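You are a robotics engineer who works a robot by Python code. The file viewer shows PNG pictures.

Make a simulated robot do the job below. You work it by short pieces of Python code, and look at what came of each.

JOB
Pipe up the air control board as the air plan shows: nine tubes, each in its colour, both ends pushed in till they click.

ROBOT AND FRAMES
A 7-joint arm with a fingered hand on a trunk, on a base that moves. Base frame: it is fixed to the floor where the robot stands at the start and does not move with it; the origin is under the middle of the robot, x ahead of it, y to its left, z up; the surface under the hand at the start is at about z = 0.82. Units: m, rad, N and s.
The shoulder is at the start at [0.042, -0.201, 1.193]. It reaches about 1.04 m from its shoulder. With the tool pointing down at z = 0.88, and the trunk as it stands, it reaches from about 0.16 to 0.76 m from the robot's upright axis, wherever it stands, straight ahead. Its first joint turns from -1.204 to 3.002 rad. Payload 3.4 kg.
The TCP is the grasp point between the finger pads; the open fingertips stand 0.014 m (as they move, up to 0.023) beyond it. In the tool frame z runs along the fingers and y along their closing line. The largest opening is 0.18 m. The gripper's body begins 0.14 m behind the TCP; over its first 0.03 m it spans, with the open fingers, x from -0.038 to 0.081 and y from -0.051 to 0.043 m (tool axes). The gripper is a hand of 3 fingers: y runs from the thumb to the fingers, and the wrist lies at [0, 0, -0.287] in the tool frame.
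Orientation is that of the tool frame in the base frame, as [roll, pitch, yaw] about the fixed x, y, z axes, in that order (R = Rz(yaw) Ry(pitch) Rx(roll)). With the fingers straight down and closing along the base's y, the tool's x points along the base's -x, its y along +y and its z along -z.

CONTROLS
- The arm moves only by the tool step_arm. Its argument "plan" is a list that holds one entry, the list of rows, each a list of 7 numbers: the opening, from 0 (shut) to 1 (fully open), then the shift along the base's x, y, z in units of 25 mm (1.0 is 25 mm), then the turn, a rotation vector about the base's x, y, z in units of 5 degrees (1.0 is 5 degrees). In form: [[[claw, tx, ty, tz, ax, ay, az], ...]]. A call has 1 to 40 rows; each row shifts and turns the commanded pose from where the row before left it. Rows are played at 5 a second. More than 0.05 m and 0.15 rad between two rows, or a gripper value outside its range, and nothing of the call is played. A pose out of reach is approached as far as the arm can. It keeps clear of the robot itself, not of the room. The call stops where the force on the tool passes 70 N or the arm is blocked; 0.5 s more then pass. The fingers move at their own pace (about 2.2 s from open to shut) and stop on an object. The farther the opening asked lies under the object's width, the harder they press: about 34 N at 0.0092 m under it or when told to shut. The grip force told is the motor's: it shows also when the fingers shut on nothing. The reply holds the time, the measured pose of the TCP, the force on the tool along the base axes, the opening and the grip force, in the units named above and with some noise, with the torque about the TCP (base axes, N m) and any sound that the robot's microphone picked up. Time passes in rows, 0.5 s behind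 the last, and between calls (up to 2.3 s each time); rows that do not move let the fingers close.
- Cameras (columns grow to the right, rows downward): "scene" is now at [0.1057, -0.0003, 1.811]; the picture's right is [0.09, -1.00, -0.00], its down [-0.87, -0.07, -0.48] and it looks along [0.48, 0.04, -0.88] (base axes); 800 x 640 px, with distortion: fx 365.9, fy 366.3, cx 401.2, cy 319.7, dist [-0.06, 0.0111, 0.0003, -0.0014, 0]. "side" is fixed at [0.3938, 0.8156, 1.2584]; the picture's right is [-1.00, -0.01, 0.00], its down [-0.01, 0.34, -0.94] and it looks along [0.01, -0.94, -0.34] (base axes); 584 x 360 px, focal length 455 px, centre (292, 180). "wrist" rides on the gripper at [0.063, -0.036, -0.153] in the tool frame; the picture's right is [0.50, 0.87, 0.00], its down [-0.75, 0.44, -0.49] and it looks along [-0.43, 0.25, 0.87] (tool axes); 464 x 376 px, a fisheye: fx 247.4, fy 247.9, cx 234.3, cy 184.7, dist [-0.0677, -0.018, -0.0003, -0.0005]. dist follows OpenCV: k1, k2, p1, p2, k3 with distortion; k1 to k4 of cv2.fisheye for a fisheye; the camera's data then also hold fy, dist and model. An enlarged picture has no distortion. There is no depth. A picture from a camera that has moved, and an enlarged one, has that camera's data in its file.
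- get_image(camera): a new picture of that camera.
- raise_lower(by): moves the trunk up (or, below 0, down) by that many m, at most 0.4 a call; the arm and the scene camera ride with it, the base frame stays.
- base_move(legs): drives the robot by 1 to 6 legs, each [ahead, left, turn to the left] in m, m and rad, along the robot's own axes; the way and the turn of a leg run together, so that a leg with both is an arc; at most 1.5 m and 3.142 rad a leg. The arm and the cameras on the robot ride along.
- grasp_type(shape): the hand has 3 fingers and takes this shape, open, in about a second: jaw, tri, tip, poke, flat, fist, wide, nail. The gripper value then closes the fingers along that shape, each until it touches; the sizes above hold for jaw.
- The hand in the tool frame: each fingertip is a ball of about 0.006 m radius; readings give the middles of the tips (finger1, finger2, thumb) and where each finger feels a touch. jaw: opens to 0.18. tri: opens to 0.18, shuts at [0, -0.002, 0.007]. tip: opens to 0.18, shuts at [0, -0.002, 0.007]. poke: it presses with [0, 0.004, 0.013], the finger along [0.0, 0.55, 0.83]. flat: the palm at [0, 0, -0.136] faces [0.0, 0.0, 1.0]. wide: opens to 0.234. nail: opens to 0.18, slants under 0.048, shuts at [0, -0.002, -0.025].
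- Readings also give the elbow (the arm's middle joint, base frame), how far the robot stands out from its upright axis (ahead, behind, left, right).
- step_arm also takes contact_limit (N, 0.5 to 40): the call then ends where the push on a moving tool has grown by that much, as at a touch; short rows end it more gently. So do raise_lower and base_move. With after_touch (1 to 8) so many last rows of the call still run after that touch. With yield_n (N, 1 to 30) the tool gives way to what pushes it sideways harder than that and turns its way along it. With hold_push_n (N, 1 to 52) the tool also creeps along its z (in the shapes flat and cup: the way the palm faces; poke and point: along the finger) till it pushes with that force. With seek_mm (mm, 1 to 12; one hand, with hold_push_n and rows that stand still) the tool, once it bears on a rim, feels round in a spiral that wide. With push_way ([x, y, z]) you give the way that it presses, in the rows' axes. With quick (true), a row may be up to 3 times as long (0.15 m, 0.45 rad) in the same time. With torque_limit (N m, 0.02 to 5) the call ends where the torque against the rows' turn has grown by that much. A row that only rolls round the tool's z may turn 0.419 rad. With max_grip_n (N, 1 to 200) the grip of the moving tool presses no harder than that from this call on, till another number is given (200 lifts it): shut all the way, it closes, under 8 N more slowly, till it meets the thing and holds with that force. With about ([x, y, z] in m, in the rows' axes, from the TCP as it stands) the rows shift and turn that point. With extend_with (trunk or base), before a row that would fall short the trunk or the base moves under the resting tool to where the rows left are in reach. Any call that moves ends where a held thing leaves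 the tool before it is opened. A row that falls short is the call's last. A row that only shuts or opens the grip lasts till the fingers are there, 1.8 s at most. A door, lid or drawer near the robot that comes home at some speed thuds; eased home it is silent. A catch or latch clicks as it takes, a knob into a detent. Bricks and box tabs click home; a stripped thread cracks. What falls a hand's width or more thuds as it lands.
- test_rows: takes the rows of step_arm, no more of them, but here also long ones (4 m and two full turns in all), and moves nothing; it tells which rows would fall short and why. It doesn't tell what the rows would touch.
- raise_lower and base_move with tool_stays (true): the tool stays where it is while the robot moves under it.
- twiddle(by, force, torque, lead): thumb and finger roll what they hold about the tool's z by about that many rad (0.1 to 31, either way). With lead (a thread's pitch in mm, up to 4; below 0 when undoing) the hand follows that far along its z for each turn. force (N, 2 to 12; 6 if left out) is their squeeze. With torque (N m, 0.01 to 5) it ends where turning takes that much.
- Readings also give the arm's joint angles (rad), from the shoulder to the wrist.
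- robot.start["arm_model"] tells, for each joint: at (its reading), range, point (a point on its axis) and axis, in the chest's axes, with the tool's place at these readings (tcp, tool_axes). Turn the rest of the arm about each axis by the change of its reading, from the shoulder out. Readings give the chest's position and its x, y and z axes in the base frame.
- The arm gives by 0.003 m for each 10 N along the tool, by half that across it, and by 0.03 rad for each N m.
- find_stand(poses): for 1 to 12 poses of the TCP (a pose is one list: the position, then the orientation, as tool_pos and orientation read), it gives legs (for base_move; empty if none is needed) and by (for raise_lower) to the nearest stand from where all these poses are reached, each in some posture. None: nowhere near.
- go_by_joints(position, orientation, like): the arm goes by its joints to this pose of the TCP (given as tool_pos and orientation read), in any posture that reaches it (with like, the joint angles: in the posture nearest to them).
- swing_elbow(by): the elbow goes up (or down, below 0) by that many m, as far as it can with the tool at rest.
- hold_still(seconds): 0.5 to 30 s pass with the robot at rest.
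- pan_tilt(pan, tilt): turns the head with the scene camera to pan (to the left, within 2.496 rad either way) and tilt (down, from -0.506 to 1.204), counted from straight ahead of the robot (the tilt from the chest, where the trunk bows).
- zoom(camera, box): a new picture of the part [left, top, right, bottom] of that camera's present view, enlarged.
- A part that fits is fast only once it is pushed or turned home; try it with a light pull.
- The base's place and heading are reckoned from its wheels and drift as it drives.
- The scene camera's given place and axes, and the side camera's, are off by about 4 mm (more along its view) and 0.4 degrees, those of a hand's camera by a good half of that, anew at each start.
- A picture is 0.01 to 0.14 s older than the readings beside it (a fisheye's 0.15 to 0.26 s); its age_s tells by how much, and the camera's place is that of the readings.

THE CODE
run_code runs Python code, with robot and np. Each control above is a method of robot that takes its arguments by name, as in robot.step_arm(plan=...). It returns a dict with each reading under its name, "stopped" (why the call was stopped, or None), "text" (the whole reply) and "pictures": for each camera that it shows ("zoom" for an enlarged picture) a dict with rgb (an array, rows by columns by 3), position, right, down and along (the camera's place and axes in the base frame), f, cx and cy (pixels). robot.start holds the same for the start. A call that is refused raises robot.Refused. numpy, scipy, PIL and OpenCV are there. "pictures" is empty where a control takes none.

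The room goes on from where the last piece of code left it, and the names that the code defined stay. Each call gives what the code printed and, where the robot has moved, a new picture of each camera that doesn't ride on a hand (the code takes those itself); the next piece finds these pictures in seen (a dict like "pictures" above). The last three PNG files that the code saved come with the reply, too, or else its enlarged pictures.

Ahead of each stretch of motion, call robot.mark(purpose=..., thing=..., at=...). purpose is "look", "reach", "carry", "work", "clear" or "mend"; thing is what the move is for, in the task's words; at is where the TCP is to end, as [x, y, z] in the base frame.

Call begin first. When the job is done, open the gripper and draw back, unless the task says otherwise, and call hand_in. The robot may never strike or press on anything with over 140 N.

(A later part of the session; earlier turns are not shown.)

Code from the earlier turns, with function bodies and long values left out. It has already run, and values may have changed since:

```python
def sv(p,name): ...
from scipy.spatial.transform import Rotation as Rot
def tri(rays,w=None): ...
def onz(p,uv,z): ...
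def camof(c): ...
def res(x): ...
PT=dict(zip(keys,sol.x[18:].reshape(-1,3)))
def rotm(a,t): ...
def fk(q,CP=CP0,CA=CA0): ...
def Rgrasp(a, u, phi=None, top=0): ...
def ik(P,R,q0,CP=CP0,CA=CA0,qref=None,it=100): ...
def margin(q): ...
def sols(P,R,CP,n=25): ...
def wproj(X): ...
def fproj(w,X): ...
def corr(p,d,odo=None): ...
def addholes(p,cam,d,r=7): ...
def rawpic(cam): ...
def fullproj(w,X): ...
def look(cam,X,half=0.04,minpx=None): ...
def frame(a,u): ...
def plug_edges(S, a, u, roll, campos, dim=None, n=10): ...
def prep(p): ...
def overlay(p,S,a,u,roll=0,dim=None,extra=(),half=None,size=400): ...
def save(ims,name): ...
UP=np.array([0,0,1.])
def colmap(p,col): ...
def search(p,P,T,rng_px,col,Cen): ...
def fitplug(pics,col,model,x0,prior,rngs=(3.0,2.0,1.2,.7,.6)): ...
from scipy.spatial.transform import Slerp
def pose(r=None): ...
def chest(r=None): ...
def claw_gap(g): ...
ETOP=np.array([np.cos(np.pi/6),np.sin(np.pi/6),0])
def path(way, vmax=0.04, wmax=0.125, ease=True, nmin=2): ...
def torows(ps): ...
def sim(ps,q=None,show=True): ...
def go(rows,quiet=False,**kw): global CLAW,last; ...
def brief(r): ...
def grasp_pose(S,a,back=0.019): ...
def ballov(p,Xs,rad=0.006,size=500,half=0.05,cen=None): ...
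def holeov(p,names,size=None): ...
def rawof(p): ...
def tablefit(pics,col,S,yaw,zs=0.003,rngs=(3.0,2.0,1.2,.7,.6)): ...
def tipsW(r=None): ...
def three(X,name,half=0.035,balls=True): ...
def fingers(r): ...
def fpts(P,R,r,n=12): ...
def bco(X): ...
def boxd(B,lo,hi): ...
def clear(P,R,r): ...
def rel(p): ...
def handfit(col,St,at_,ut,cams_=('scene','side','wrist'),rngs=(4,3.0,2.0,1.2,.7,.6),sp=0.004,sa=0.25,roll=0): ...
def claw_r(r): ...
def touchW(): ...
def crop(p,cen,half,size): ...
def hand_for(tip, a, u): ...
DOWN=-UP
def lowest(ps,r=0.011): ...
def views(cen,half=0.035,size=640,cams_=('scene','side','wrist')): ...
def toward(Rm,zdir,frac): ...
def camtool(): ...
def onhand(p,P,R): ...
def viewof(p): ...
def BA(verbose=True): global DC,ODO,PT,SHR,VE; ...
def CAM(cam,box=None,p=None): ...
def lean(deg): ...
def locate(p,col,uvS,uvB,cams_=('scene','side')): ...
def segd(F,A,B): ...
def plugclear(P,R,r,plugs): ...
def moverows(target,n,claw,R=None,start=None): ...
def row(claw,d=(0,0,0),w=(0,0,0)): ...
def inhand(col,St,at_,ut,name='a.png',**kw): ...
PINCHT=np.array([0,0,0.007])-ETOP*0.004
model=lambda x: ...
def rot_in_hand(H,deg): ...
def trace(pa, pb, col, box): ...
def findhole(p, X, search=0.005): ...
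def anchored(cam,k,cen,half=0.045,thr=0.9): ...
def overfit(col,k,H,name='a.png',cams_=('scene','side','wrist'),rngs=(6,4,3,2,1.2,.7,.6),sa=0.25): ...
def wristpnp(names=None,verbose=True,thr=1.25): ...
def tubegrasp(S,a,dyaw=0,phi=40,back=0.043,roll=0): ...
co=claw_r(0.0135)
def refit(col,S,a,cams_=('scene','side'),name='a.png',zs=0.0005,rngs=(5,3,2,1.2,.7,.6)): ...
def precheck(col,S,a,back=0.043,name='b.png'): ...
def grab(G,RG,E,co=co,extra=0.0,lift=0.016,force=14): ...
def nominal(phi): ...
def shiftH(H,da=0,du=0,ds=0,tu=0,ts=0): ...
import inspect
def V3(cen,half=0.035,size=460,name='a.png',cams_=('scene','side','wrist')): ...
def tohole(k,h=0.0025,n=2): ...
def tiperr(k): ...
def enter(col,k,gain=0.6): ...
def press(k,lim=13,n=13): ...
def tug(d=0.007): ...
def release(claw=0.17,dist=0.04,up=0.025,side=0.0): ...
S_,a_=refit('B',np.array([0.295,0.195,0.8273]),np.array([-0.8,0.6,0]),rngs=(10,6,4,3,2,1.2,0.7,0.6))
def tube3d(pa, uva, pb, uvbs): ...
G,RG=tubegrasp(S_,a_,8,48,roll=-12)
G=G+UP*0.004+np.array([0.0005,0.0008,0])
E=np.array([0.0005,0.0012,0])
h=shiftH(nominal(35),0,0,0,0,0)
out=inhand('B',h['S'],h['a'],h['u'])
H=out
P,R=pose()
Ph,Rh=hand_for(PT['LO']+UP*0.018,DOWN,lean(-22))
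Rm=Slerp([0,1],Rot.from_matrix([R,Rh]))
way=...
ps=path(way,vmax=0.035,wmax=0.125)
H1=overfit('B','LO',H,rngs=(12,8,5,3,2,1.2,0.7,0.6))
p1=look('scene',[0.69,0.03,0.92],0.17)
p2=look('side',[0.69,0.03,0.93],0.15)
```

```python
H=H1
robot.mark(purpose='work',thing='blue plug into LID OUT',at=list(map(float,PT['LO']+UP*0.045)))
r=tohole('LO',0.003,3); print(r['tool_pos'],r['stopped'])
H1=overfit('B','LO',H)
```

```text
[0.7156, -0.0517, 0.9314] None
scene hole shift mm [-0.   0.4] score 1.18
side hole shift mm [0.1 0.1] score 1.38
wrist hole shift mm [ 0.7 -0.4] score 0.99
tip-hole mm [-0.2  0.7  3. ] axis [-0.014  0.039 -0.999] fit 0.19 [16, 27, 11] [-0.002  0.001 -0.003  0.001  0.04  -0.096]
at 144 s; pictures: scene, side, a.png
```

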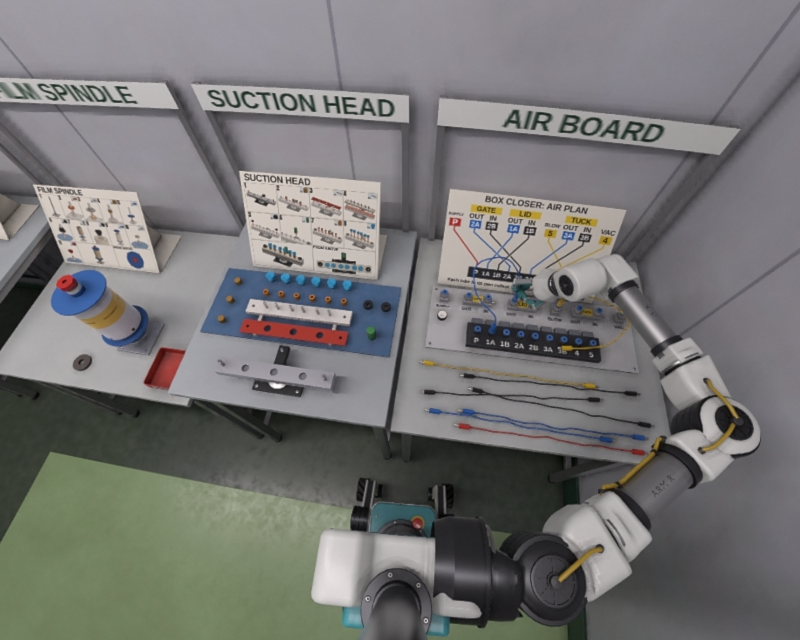

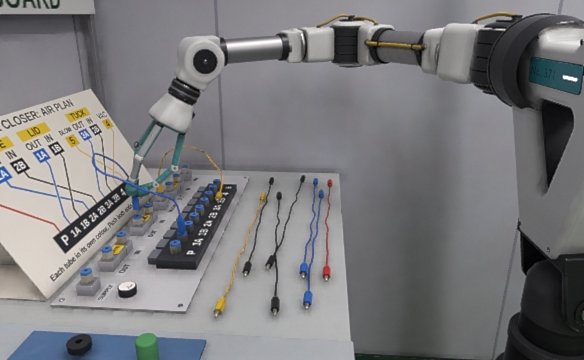

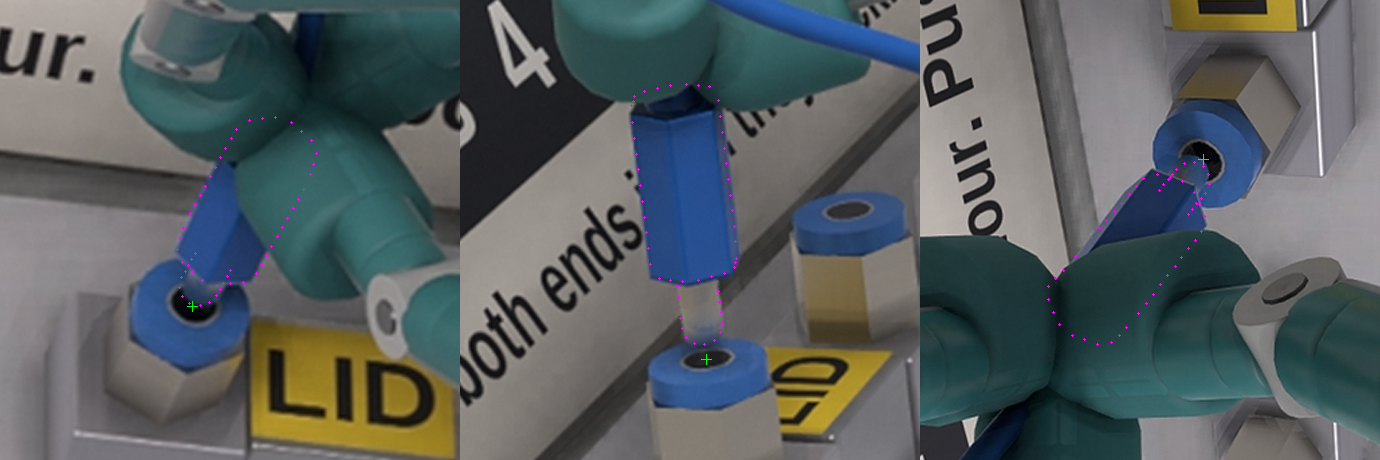

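```python
def tug():
    r=go([row(0,UP*0.003)]*6,quiet=True,contact_limit=4)
    print('tug',r['tool_pos'],r['ft_force'],r['stopped'],'POP' if 'pop' in r['text'] else ''); return r
def plug(col,k,gain=0.6):
    e=tiperr(k); z0=pose()[0][2]
    d=-e*gain; d[2]=-0.001
    r=go([row(0,d)]+[row(0,-UP*0.002)]*8,contact_limit=4,quiet=True)
    depth=z0-pose()[0][2]-e[2]; print('err',e*1000,'depth mm',round(depth*1000,1),r['ft_force'],r['stopped'])
    if depth<0.005:
        return overfit(col,k,H)
    ok,r=press(k); print('snap',ok)
    if ok: tug()
    V3(PT[k]+UP*0.018); return H
H=H1
H1=plug('B','LO')
p1=look('scene',[0.62,-0.2,0.88],0.19); sv(p1,'b.png')
```

```text
err [-0.1888  0.6914  3.0274] depth mm 5.1 [-0.8, -0.3, 0.8] stopped in row 7: the force on the tool changed by as much as was asked; the commanded pose now lies on the row's line, as far along as the tool got
time_s: 148.8 | tool_pos: [0.716, -0.0538, 0.9146] | orientation: [-2.856, 0.468, -2.235] | ft_force: [0.1, 0.4, 3.8] | ft_torque: [0.04, -0.02, -0.03] | gripper_width: 0.0 | finger_force: 19.9 | fingertips: [[0.0036, 0.0025, 0.0058], [-0.0041, 0.0028, 0.0078], [-0.0009, -0.0054, 0.0063]] | joint angles: [1.642, 1.049, -1.656, 1.459, -1.614, 0.949, 1.161] | elbow: [0.2619, -0.2695, 1.1937] | joints allow a turn about the tool's z of: [1.745, -4.014] | heard: snap | stopped in row 12: the force on the tool changed by as much as was asked; the commanded pose now lies on the row's line, as far along as the tool got
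snap True
tug [0.716, -0.054, 0.9156] [-0.2, -0.3, -3.2] stopped in row 5: the force on the tool changed by as much as was asked; the commanded pose now lies on the row's line, as far along as the tool got
at 150 s; pictures: scene, side, a.png, b.png
```

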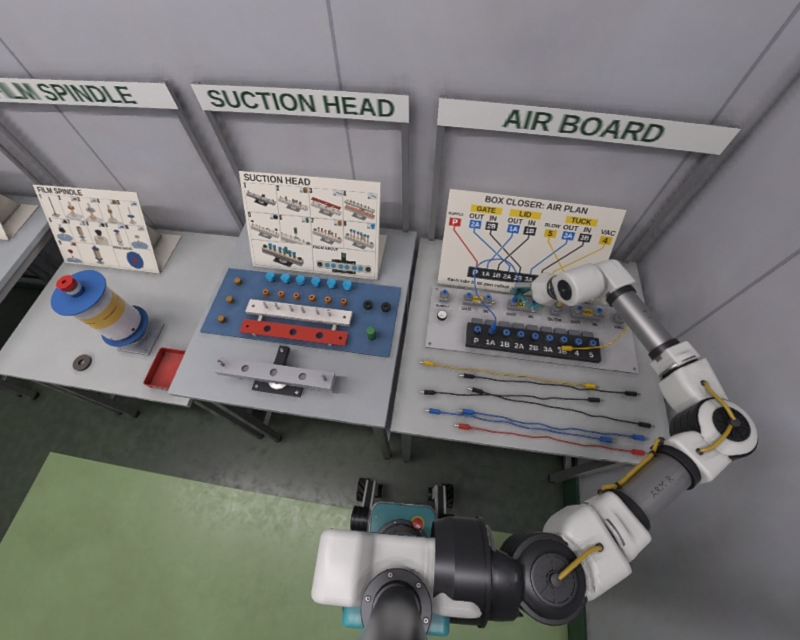

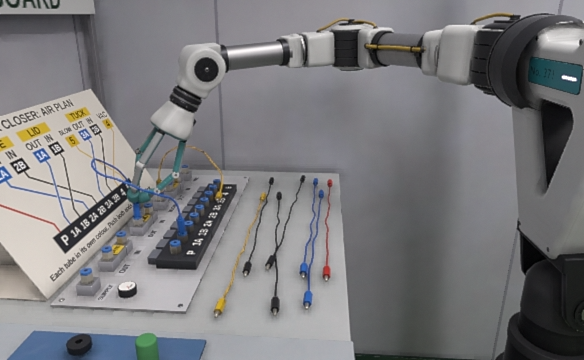

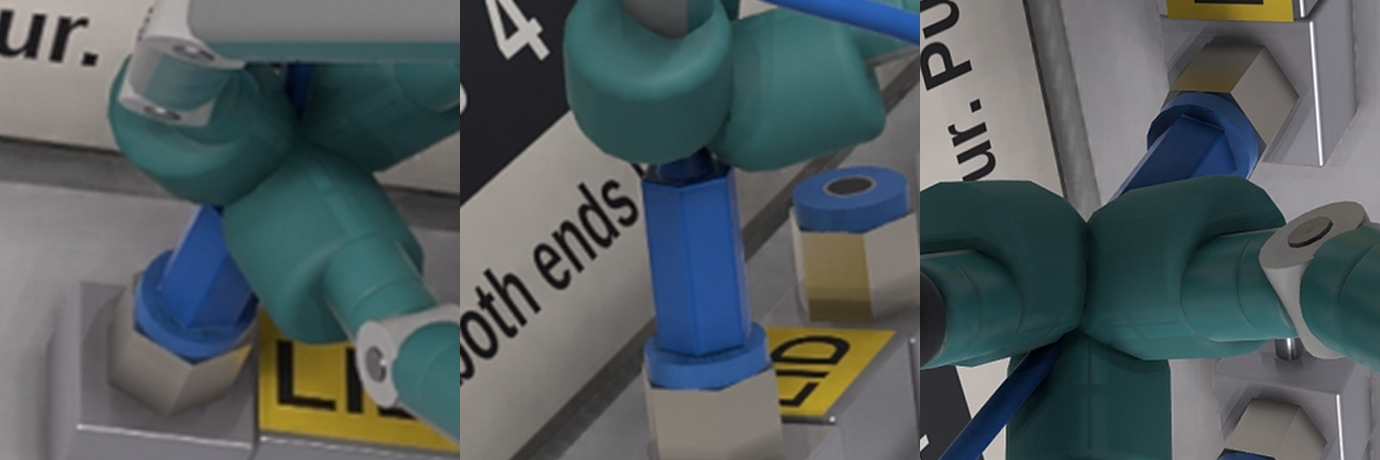

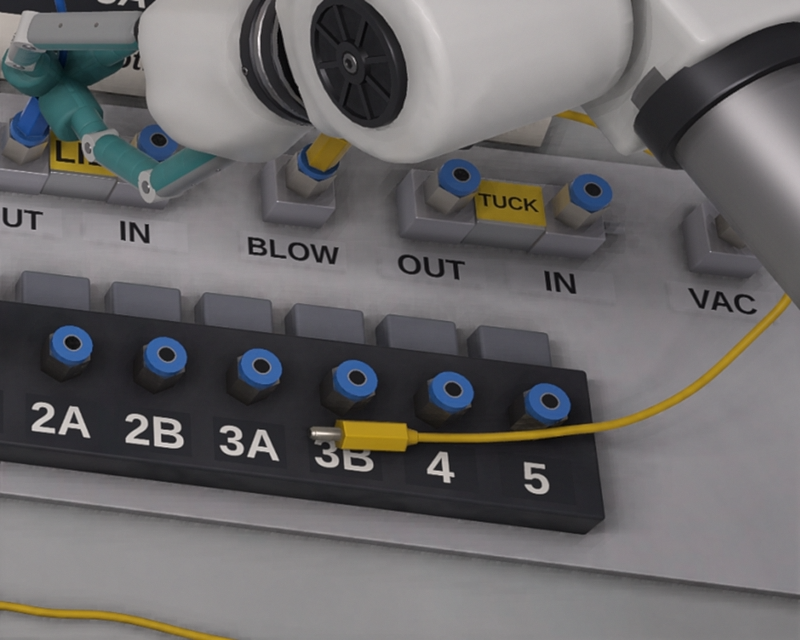

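```python
pl=look('scene',[0.575,-0.22,0.86],0.08); pls=look('side',[0.575,-0.22,0.86],0.06)
save([pl['rgb'],pls['rgb']],'b.png')
X0=onz(p1,(335,435),0.853); X1=onz(p1,(405,437),0.855); print(X0,X1)
a0=(X0-X1)/np.linalg.norm(X0-X1)
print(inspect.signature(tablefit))
S_,a_=refit('Y',X0,a0,zs=0.005)
print(S_,a_)
```

```text
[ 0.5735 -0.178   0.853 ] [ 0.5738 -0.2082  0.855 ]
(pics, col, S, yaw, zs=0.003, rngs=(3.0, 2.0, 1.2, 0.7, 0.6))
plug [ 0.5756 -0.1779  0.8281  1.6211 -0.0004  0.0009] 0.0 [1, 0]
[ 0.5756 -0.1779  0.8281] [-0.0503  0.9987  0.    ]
at 150 s; pictures: b.png, a.png
```

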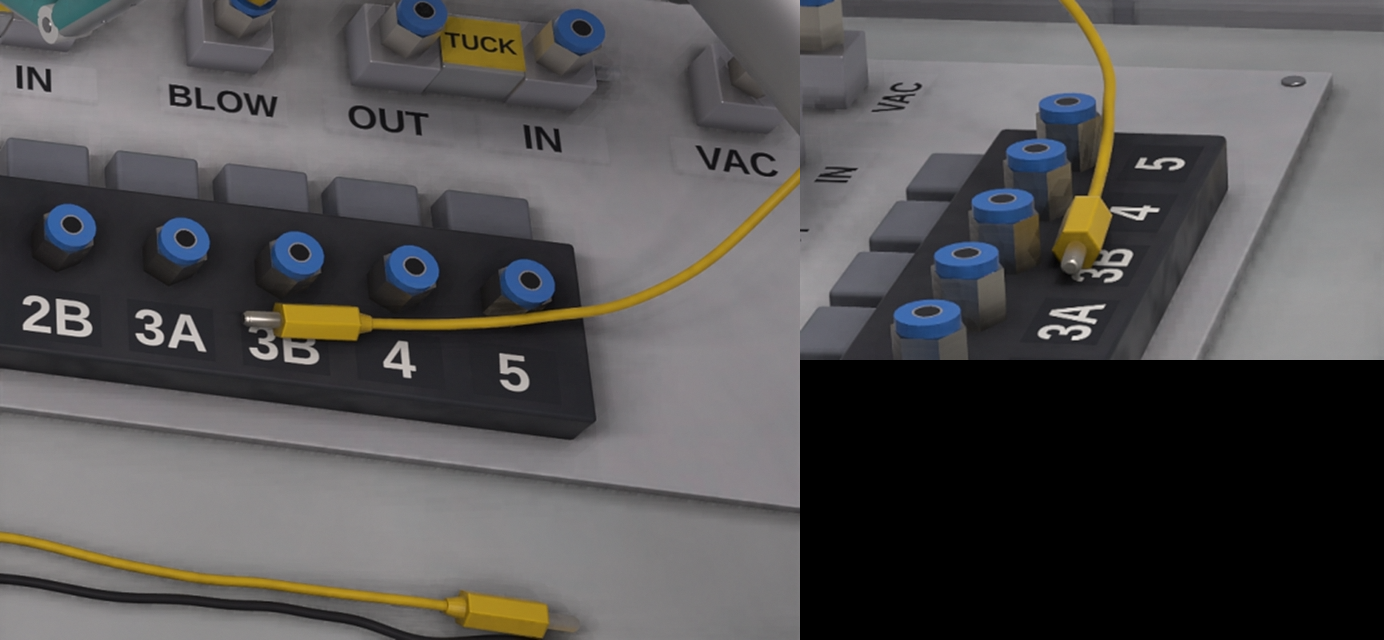

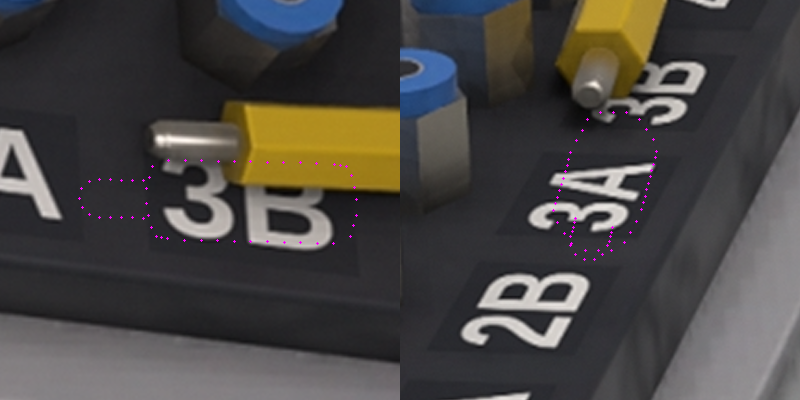

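```python
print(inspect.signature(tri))
tipY=tube3d(pl,(245,318),pls,[(271,266),(271.1,266.1)]); print(tipY)
poly=[(290,205),(297,196),(304,165),(308,130),(308,90),(304,60),(285,30),(268,0)]
for uv in [(373,323),(395,324),(430,324),(470,323),(540,317),(620,303)]:
    print(uv,tube3d(pl,uv,pls,poly))
print(tube3d(pl,(280,320),pls,[(276,248),(276.1,248.1)]), tube3d(pl,(359,323),pls,[(290,211),(290.1,211.1)]))
print(PT['3B'],PT['4'],PT['5'])
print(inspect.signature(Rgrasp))
```

```text
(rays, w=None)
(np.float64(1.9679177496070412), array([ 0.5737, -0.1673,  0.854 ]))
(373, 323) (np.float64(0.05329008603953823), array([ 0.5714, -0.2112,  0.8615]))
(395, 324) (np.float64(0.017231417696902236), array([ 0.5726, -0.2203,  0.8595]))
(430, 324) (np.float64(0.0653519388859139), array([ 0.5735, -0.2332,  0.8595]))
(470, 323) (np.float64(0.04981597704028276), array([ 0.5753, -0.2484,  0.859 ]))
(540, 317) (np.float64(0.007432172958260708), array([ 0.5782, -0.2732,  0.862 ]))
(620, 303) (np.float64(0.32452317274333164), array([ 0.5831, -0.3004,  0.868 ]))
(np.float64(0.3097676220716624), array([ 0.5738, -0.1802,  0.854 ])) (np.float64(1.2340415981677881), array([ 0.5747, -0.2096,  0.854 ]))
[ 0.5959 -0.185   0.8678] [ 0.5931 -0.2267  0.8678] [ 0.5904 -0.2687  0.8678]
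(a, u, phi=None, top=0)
at 150 s; pictures: none, as the robot has not moved
```

```python
def dfit(X):
    d=np.full(len(X),9.)
    for k in PT:
        h=np.linalg.norm(X[:,:2]-PT[k][:2],axis=1)
        for rad,top in ((0.011,0.8628),(0.0092,0.8678)):
            d=np.minimum(d,np.hypot(np.maximum(h-rad,0),np.maximum(X[:,2]-top,0)))
    return d
def dman(X):
    B=np.array([bco(x) for x in X]); lo=np.array([-0.0443,-0.364,-0.05]); hi=np.array([0.018,0.028,-0.021])
    return np.linalg.norm(np.maximum(np.maximum(lo-B,B-hi),0),axis=1)
def clear2(P,R,r):
    F=fpts(P,R,r); return np.round([[dfit(f).min(),dman(f).min()] for f in F],4)
def pinchpose(X,a,phi,roll=0,dyaw=0):
    a=np.array(a,float); a/=np.linalg.norm(a); a=rotm(UP*np.radians(dyaw))@a
    u=UP-a*(UP@a); u/=np.linalg.norm(u); u=rotm(a*np.radians(roll))@u
    Rg=Rgrasp(a,u,phi,top=0) if False else tubegrasp(np.zeros(3),np.array([a[0],a[1],0])/np.hypot(a[0],a[1]),0,phi,roll=roll)[1]
    return X-Rg@PINCHT,Rg
aY=np.array([0,1,0.])
for phi in (50,60):
  for ro in (-20,-30):
    for dy in (0,15):
        G1,R1=pinchpose(np.array([0.5735,-0.247,0.860]),aY,phi,ro,dy)
        G2,R2=pinchpose(np.array([0.557,-0.223,0.858]),aY,phi,ro,dy)
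        print(phi,ro,dy,clear2(G1,R1,0.0125).ravel(),clear2(G2,R2,0.0125).ravel(),'wrist',G1-R1[:,2]*0.287)
print([f[0] for f in fpts(G1,R1,0.0125)])
```

```text
Traceback (most recent call last):
  File "code122", line 22, in <module>
    G1,R1=pinchpose(np.array([0.5735,-0.247,0.860]),aY,phi,ro,dy)
          ~~~~~~~~~^^^^^^^^^^^^^^^^^^^^^^^^^^^^^^^^^^^^^^^^^^^^^^
  File "code122", line 14, in pinchpose
    a=np.array(a,float); a/=np.linalg.norm(a); a=rotm(UP*np.radians(dyaw))@a
                                                 ~~~~^^^^^^^^^^^^^^^^^^^^^
TypeError: rotm() missing 1 required positional argument: 't'
at 150 s; pictures: none, as the robot has not moved
```

```python
def pinchpose(X,a,phi,roll=0,dyaw=0):
    a=np.array([a[0],a[1],0.]); a/=np.linalg.norm(a)
    Rg=tubegrasp(np.zeros(3),a,dyaw,phi,roll=roll)[1]
    return X-Rg@PINCHT,Rg
for phi in (50,60,68):
  for ro in (-20,-30):
    for dy in (0,15):
        G1,R1=pinchpose(np.array([0.5735,-0.247,0.860]),aY,phi,ro,dy)
        G2,R2=pinchpose(np.array([0.557,-0.223,0.858]),aY,phi,ro,dy)
        print(phi,ro,dy,clear2(G1,R1,0.0125).ravel(),clear2(G2,R2,0.0125).ravel(),'wrist',G1-R1[:,2]*0.287)
print([f[0] for f in fpts(G1,R1,0.0125)])
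```

```text
50 -20 0 [0.0152 0.0232 0.0018 0.0156 0.0222 0.0082] [0.0324 0.0212 0.0098 0.0136 0.0348 0.0063] wrist [ 0.4956 -0.4329  1.0741]
50 -20 15 [0.0183 0.0232 0.006  0.0156 0.0197 0.0082] [0.0348 0.0212 0.0045 0.0136 0.034  0.0062] wrist [ 0.5464 -0.4467  1.0741]
50 -30 0 [0.0164 0.0224 0.0038 0.0174 0.0214 0.0065] [0.0338 0.0204 0.0123 0.0154 0.0338 0.0046] wrist [ 0.4596 -0.4329  1.0573]
50 -30 15 [0.0196 0.0224 0.0068 0.0174 0.0191 0.0065] [0.0361 0.0204 0.0082 0.0154 0.033  0.0045] wrist [ 0.5116 -0.4561  1.0573]
60 -20 0 [0.0132 0.021  0.0033 0.0159 0.0222 0.0085] [0.032  0.019  0.0108 0.0139 0.0349 0.0066] wrist [ 0.4857 -0.3905  1.1011]
60 -20 15 [0.0168 0.021  0.007  0.0159 0.02   0.0085] [0.0349 0.019  0.0064 0.0139 0.0341 0.0065] wrist [ 0.5259 -0.4084  1.1011]
60 -30 0 [0.0142 0.0204 0.0053 0.0177 0.0214 0.0068] [0.0332 0.0184 0.0134 0.0157 0.034  0.0048] wrist [ 0.4452 -0.3905  1.0822]
60 -30 15 [0.0178 0.0204 0.0081 0.0177 0.0194 0.0068] [0.0359 0.0184 0.0102 0.0157 0.0331 0.0048] wrist [ 0.4867 -0.4189  1.0822]
68 -20 0 [0.0117 0.019  0.0045 0.0161 0.0222 0.0087] [0.0317 0.017  0.0114 0.0141 0.035  0.0069] wrist [ 0.4798 -0.3534  1.1176]
68 -20 15 [0.0156 0.019  0.0083 0.0161 0.02   0.0087] [0.0348 0.017  0.0081 0.0141 0.0341 0.0067] wrist [ 0.5105 -0.3741  1.1176]
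68 -30 0 [0.0125 0.0186 0.0066 0.0179 0.0214 0.0071] [0.0326 0.0166 0.0141 0.0159 0.0341 0.0051] wrist [ 0.4365 -0.3534  1.0974]
68 -30 15 [0.0165 0.0186 0.0091 0.0179 0.0194 0.0071] [0.0356 0.0166 0.0117 0.0159 0.0332 0.0051] wrist [ 0.4687 -0.3853  1.0974]
[array([ 0.5666, -0.233 ,  0.8654]), array([ 0.5835, -0.2465,  0.8647]), array([ 0.5654, -0.2513,  0.8539])]
at 150 s; pictures: none, as the robot has not moved
```

```python
G1,R1=pinchpose(np.array([0.5745,-0.247,0.8605]),aY,62,-25,15)
print(clear2(G1,R1,0.0125).ravel())
P,R=pose()
ub=R@ETOP; ub[2]=0; ub/=np.linalg.norm(ub)
Pr=P+ub*0.04+UP*0.025
PRE=G1+UP*0.022
Rm=Slerp([0,1],Rot.from_matrix([R,R1]))
print(np.degrees(np.linalg.norm(Rot.from_matrix(R1@R.T).as_rotvec())))
way=[(Pr,R,0.17),(np.array([0.60,-0.12,0.985]),Rm(0.3).as_matrix(),0.14),(PRE+np.array([-0.015,0.02,0.05]),Rm(0.92).as_matrix(),co),(PRE,R1,co),(G1,R1,co)]
ps=path(way,vmax=0.04,wmax=0.14)
sim(ps[::2]+[ps[-1]])
```

```text
[0.0162 0.0207 0.0082 0.0173 0.0189 0.0082]
96.7615583409783
True [ 1.72  1.22 -1.62  1.61 -1.54  1.09  1.27] elbow [ 0.2  -0.3   1.21] wrist [ 0.52 -0.14  1.21]
True [ 1.75  1.3  -1.61  1.62 -1.43  1.19  1.4 ] elbow [ 0.17 -0.32  1.21] wrist [ 0.5  -0.18  1.24]
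True [ 1.74  1.35 -1.61  1.56 -1.33  1.25  1.51] elbow [ 0.16 -0.32  1.21] wrist [ 0.5  -0.22  1.24]
True [ 1.71  1.38 -1.62  1.48 -1.22  1.28  1.6 ] elbow [ 0.14 -0.33  1.2 ] wrist [ 0.49 -0.26  1.24]
True [ 1.68  1.41 -1.64  1.39 -1.11  1.3   1.69] elbow [ 0.13 -0.33  1.2 ] wrist [ 0.49 -0.31  1.22]
True [ 1.63  1.41 -1.66  1.28 -0.99  1.32  1.77] elbow [ 0.13 -0.33  1.19] wrist [ 0.49 -0.35  1.19]
True [ 1.53  1.36 -1.71  1.1  -0.83  1.3   1.77] elbow [ 0.15 -0.32  1.18] wrist [ 0.5  -0.4   1.14]
True [ 1.45  1.33 -1.74  1.04 -0.75  1.25  1.72] elbow [ 0.16 -0.32  1.17] wrist [ 0.5  -0.41  1.1 ]
True [ 1.45  1.33 -1.74  1.04 -0.75  1.25  1.72] elbow [ 0.16 -0.32  1.17] wrist [ 0.5  -0.41  1.1 ]
at 150 s; pictures: none, as the robot has not moved
```

```python
r=release()
if r['stopped'] is None and np.linalg.norm(r['ft_force'])<2.5:
    P,R=pose()
    c2=claw_r(0.0125)
    way=[(P,R,0.17),(np.array([0.60,-0.12,0.985]),Rm(0.3).as_matrix(),0.14),(PRE+np.array([-0.015,0.02,0.05]),Rm(0.92).as_matrix(),c2),(PRE,R1,c2)]
    ps=path(way,vmax=0.04,wmax=0.14)
    robot.mark(purpose='mend',thing='yellow tube, loose plug on the manifold',at=list(map(float,G1)))
    r=go(torows(ps)+[row(c2)]*2); print(PRE)
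    E=wristpnp()
    v=views(np.array([0.575,-0.235,0.865]),0.05,460)
    print(type(v))
    V3(np.array([0.575,-0.235,0.865]),0.05)
```

```text
released [0.6737, -0.0666, 0.9407] [-0.2, -0.3, -0.6] None False
time_s: 156.6 | tool_pos: [0.5712, -0.25, 0.8886] | orientation: [2.515, -0.166, 2.52] | ft_force: [0.3, 1.3, -0.5] | mean force: [0.26, -0.35, 0.1] | ft_torque: [0.02, 0.02, 0.01] | gripper_width: 0.0126 | finger_force: 0.1 | fingertips: [[0.0115, 0.0062, 0.0066], [-0.0114, 0.0072, 0.0069], [0.0001, -0.0127, 0.008]] | joint angles: [1.464, 1.344, -1.684, 1.063, -0.801, 1.292, 1.766] | elbow: [0.1552, -0.3156, 1.1779] | joints allow a turn about the tool's z of: [1.222, -4.712]
[ 0.5711 -0.2476  0.8898]
true-read mm [-0.9  1.7  4.5] +- [0.3 0.3 0.5] rot [-0.006  -0.0008  0.0059] ['TI', '2A', '2B', '3A', '4', '5'] res 0.6
<class 'list'>
at 157 s; pictures: scene, side, a.png
```

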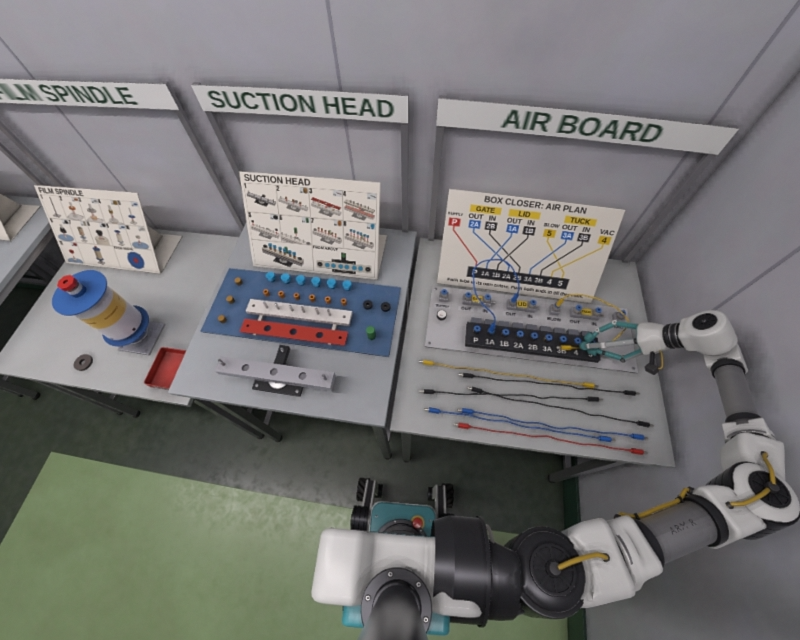

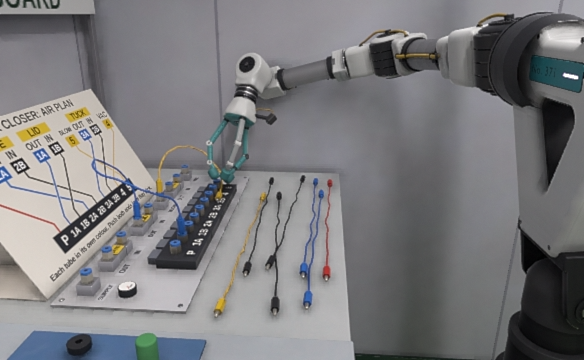

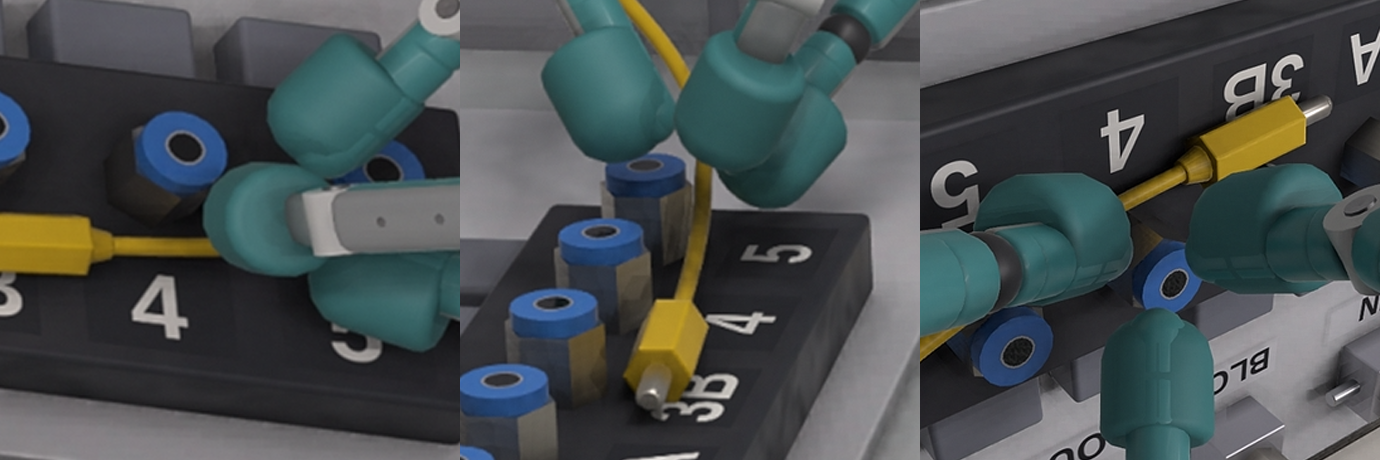

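```python
r=go(moverows(G1-E,5,c2,R1)+[row(c2)]*2,contact_limit=2.5)
print(G1-E,tipsW()+E,touchW())
V3(np.array([0.575,-0.235,0.865]),0.05)
```

```text
time_s: 158.7 | tool_pos: [0.5728, -0.2482, 0.8667] | orientation: [2.517, -0.153, 2.52] | ft_force: [0.9, 0.3, 1.9] | mean force: [-0.2, -0.46, 1.99] | ft_torque: [0.01, 0.01, -0.03] | gripper_width: 0.0133 | finger_force: 0.1 | fingertips: [[0.0115, 0.0062, 0.0066], [-0.0114, 0.0072, 0.0069], [-0.0005, -0.0117, 0.0078]] | touch: [-, -, [-0.0042, -0.0128, 0.0138]] | joint angles: [1.414, 1.335, -1.686, 1.061, -0.778, 1.243, 1.73] | elbow: [0.1596, -0.3188, 1.1684] | joints allow a turn about the tool's z of: [1.222, -4.712] | stopped in row 7: the force on the tool changed by as much as was asked; the commanded pose now lies on the row's line, as far along as the tool got
[ 0.5721 -0.2493  0.8633] [[ 0.5676 -0.2325  0.8712]
 [ 0.5866 -0.2449  0.8681]
 [ 0.5678 -0.2496  0.8581]] [None, None, [0.5725, -0.2508, 0.8476]]
at 159 s; pictures: scene, side, a.png
```

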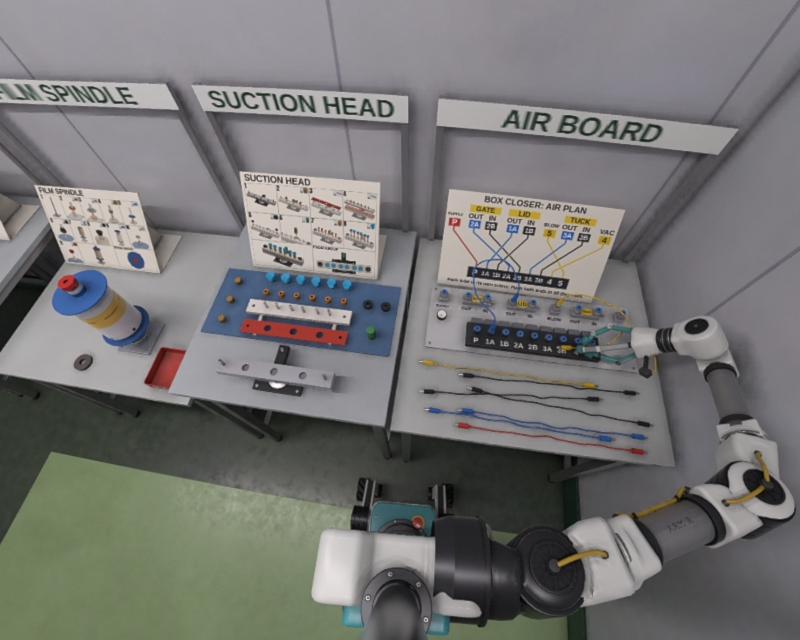

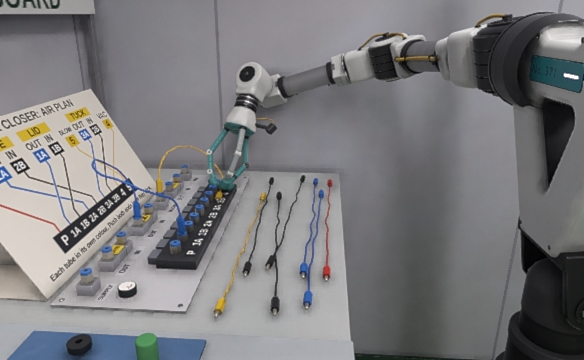

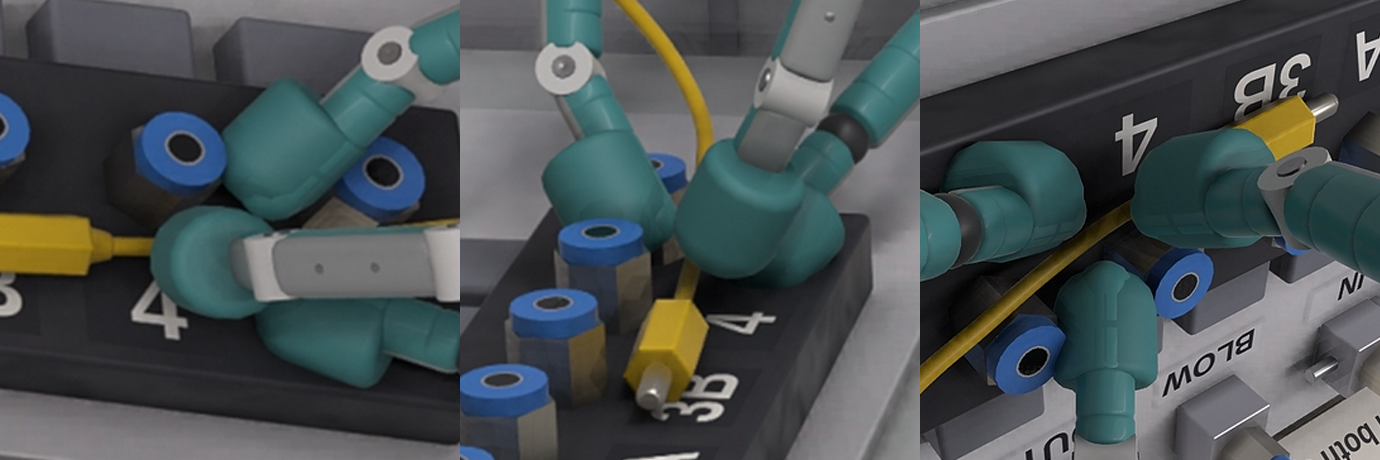

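```python
r=go([row(0,[0,0,0.0005]),row(0),row(0)],max_grip_n=10)
print(tipsW(),touchW())
P,R=pose()
X=P+R@PINCHT
G2,R2=pinchpose(np.array([0.5575,-0.247,X[2]+0.001]),aY,58,-22,0)
R1n=R
ps=path([(P,R,0),(P+np.array([-0.008,0,0.002]),R,0),(G2,R2,0)],vmax=0.008,wmax=0.1)
for p in ps: print(clear2(p[0],p[1],0.0045).ravel())
r=go(torows(ps)+[row(0)]*2,contact_limit=4)
V3(np.array([0.565,-0.22,0.86]),0.05)
```

```text
time_s: 160.2 | tool_pos: [0.5728, -0.2478, 0.867] | orientation: [2.517, -0.154, 2.52] | ft_force: [-1.1, 0.9, 0.5] | mean force: [-0.53, 0.18, 0.34] | ft_torque: [0.0, -0.02, -0.01] | gripper_width: 0.0 | finger_force: 9.9 | fingertips: [[0.0016, 0.0028, 0.0073], [-0.0049, 0.005, 0.0094], [-0.0002, -0.0056, 0.0093]] | joint angles: [1.415, 1.337, -1.686, 1.065, -0.78, 1.243, 1.731] | elbow: [0.1597, -0.3167, 1.1682] | joints allow a turn about the tool's z of: [1.222, -4.712]
[[ 0.5748 -0.2412  0.863 ]
 [ 0.5817 -0.2424  0.8616]
 [ 0.5721 -0.2462  0.8563]] []
[0.0136 0.0165 0.008  0.0153 0.0164 0.012 ]
[0.0164 0.0175 0.009  0.0163 0.019  0.013 ]
[0.0208 0.0185 0.011  0.0173 0.0232 0.014 ]
[0.0243 0.0186 0.0116 0.0172 0.027  0.014 ]
[0.027  0.0186 0.0123 0.0169 0.0302 0.0139]
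[0.0283 0.0183 0.0127 0.0165 0.032  0.0135]
[0.0286 0.0181 0.0127 0.0162 0.0325 0.0133]
time_s: 162.1 | tool_pos: [0.5529, -0.2474, 0.8663] | orientation: [2.512, -0.242, 2.287] | ft_force: [-0.1, -0.3, 0.2] | mean force: [0.45, -0.01, -0.21] | ft_torque: [-0.01, -0.01, -0.01] | gripper_width: 0.0 | finger_force: 10.7 | fingertips: [[0.0016, 0.0028, 0.0073], [-0.0049, 0.005, 0.0094], [-0.0002, -0.0056, 0.0093]] | joint angles: [1.384, 1.449, -1.682, 1.227, -0.757, 1.108, 1.972] | elbow: [0.1143, -0.3281, 1.1771] | joints allow a turn about the tool's z of: [1.047, -4.887]
at 162 s; pictures: scene, side, a.png
```

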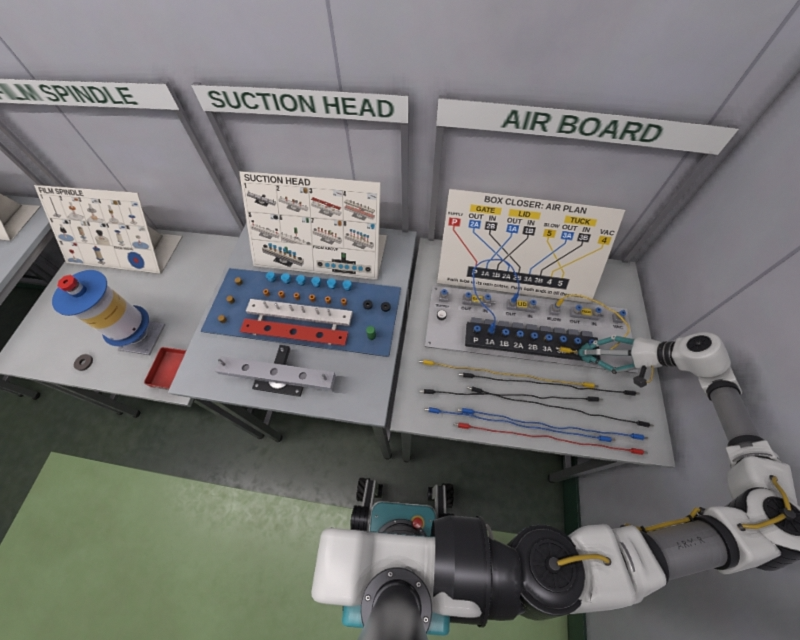

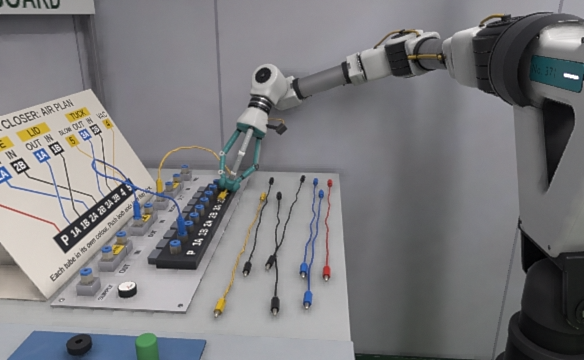

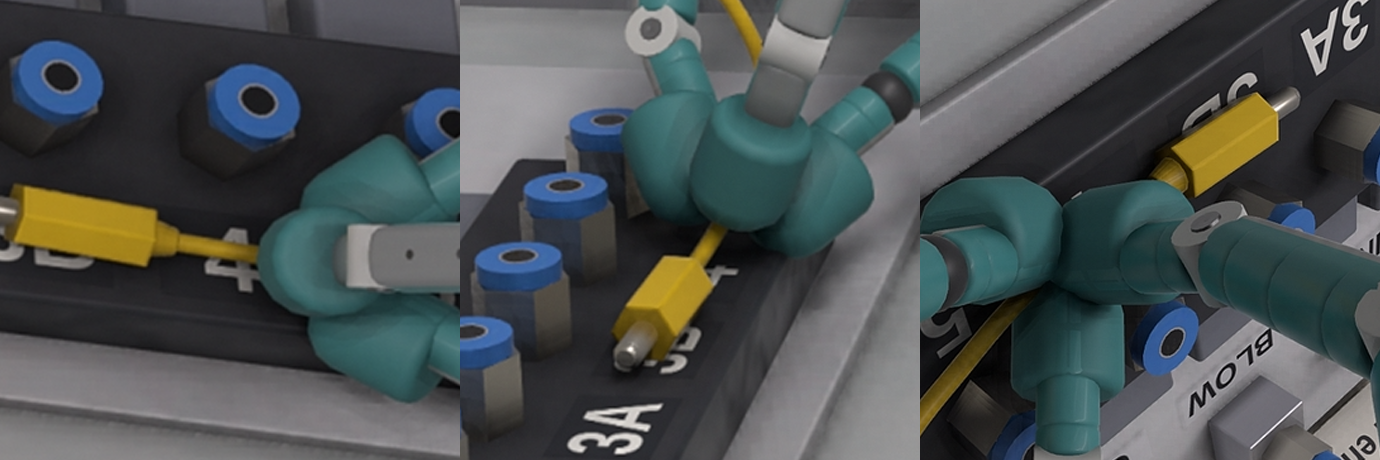

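```python
P,R=pose()
def Hfrom(Sw,aw):
    P,R=pose(); aw=np.array(aw,float); aw/=np.linalg.norm(aw)
    h=dict(S=R.T@(Sw-P),a=R.T@aw); u=ETOP-h['a']*(ETOP@h['a']); h['u']=u/np.linalg.norm(u); return h
h=Hfrom(np.array([0.567,-0.181,0.854]),[0.12,1,-0.08])
out=inhand('Y',h['S'],h['a'],h['u'])
Sw=P+R@out['S']; aw=R@out['a']; Xp=Sw-aw*0.043; print(Xp,P+R@PINCHT)
E=wristpnp()
for ro in (-15,-22):
  for dy in (-7,0):
    G3,R3=pinchpose(Xp+UP*0.0005,aY,55,ro,dy); print(ro,dy,clear2(G3,R3,0.010).ravel(),clear2(G3,R3,0.0045).ravel())
```

```text
plug [ 0.5693 -0.1773  0.8523] [ 0.165  0.982 -0.087] roll -0.21 0.13 [34, 30, 15]
tips (along,up,side) [[-0.0658, 0.0052, 0.0001], [-0.0672, 0.0001, 0.005], [-0.0696, 0.0005, -0.0063]] phi 49.9
[ 0.5622 -0.2195  0.856 ] [ 0.5559 -0.2471  0.8588]
true-read mm [0.8 0.1 1.4] +- [1.3 0.7 1.1] rot [ 0.0013 -0.0004 -0.0008] ['3A', '4'] res 0.1
-15 -7 [0.0258 0.0175 0.0062 0.0114 0.0289 0.0069] [0.0234 0.0144 0.009  0.0117 0.0249 0.0097]
-15 0 [0.027  0.0175 0.0043 0.0114 0.0287 0.0069] [0.0242 0.0144 0.0065 0.0117 0.025  0.0097]
-22 -7 [0.0267 0.0172 0.0078 0.0124 0.0285 0.0059] [0.024  0.0142 0.0108 0.0121 0.0249 0.0092]
-22 0 [0.0278 0.0172 0.0059 0.0124 0.0283 0.0059] [0.0247 0.0142 0.0086 0.0121 0.025  0.0092]
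at 162 s; pictures: a.png
```

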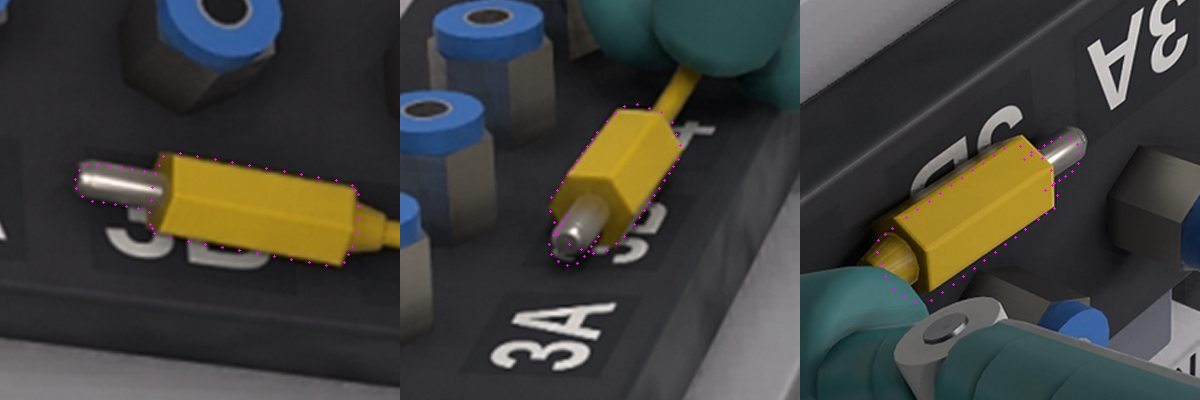

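```python
c3=claw_r(0.010)
G3,R3=pinchpose(np.array([0.5585,-0.2225,0.8578]),aY,55,-20,-7)
print(clear2(G3,R3,0.010).ravel())
r=go([row(c3),row(c3)]+moverows(G3,4,c3,R3)+[row(c3)],contact_limit=4)
print(tipsW(),touchW())
V3(np.array([0.565,-0.21,0.86]),0.045)
```

```text
[0.0284 0.0186 0.0119 0.0134 0.0318 0.0075]
time_s: 164.4 | tool_pos: [0.5566, -0.222, 0.8654] | orientation: [2.509, -0.297, 2.181] | ft_force: [1.3, -0.2, 0.8] | ft_torque: [-0.01, 0.0, 0.0] | gripper_width: 0.0099 | finger_force: 0.1 | fingertips: [[0.009, 0.0054, 0.0073], [-0.0096, 0.0055, 0.0062], [0.0, -0.0102, 0.0071]] | joint angles: [1.372, 1.473, -1.681, 1.325, -0.759, 1.023, 2.124] | elbow: [0.1068, -0.3278, 1.176] | joints allow a turn about the tool's z of: [0.873, -5.061]
[[ 0.5583 -0.2093  0.8655]
 [ 0.5682 -0.2245  0.8609]
 [ 0.5513 -0.2215  0.8542]] []
at 164 s; pictures: scene, side, a.png
```

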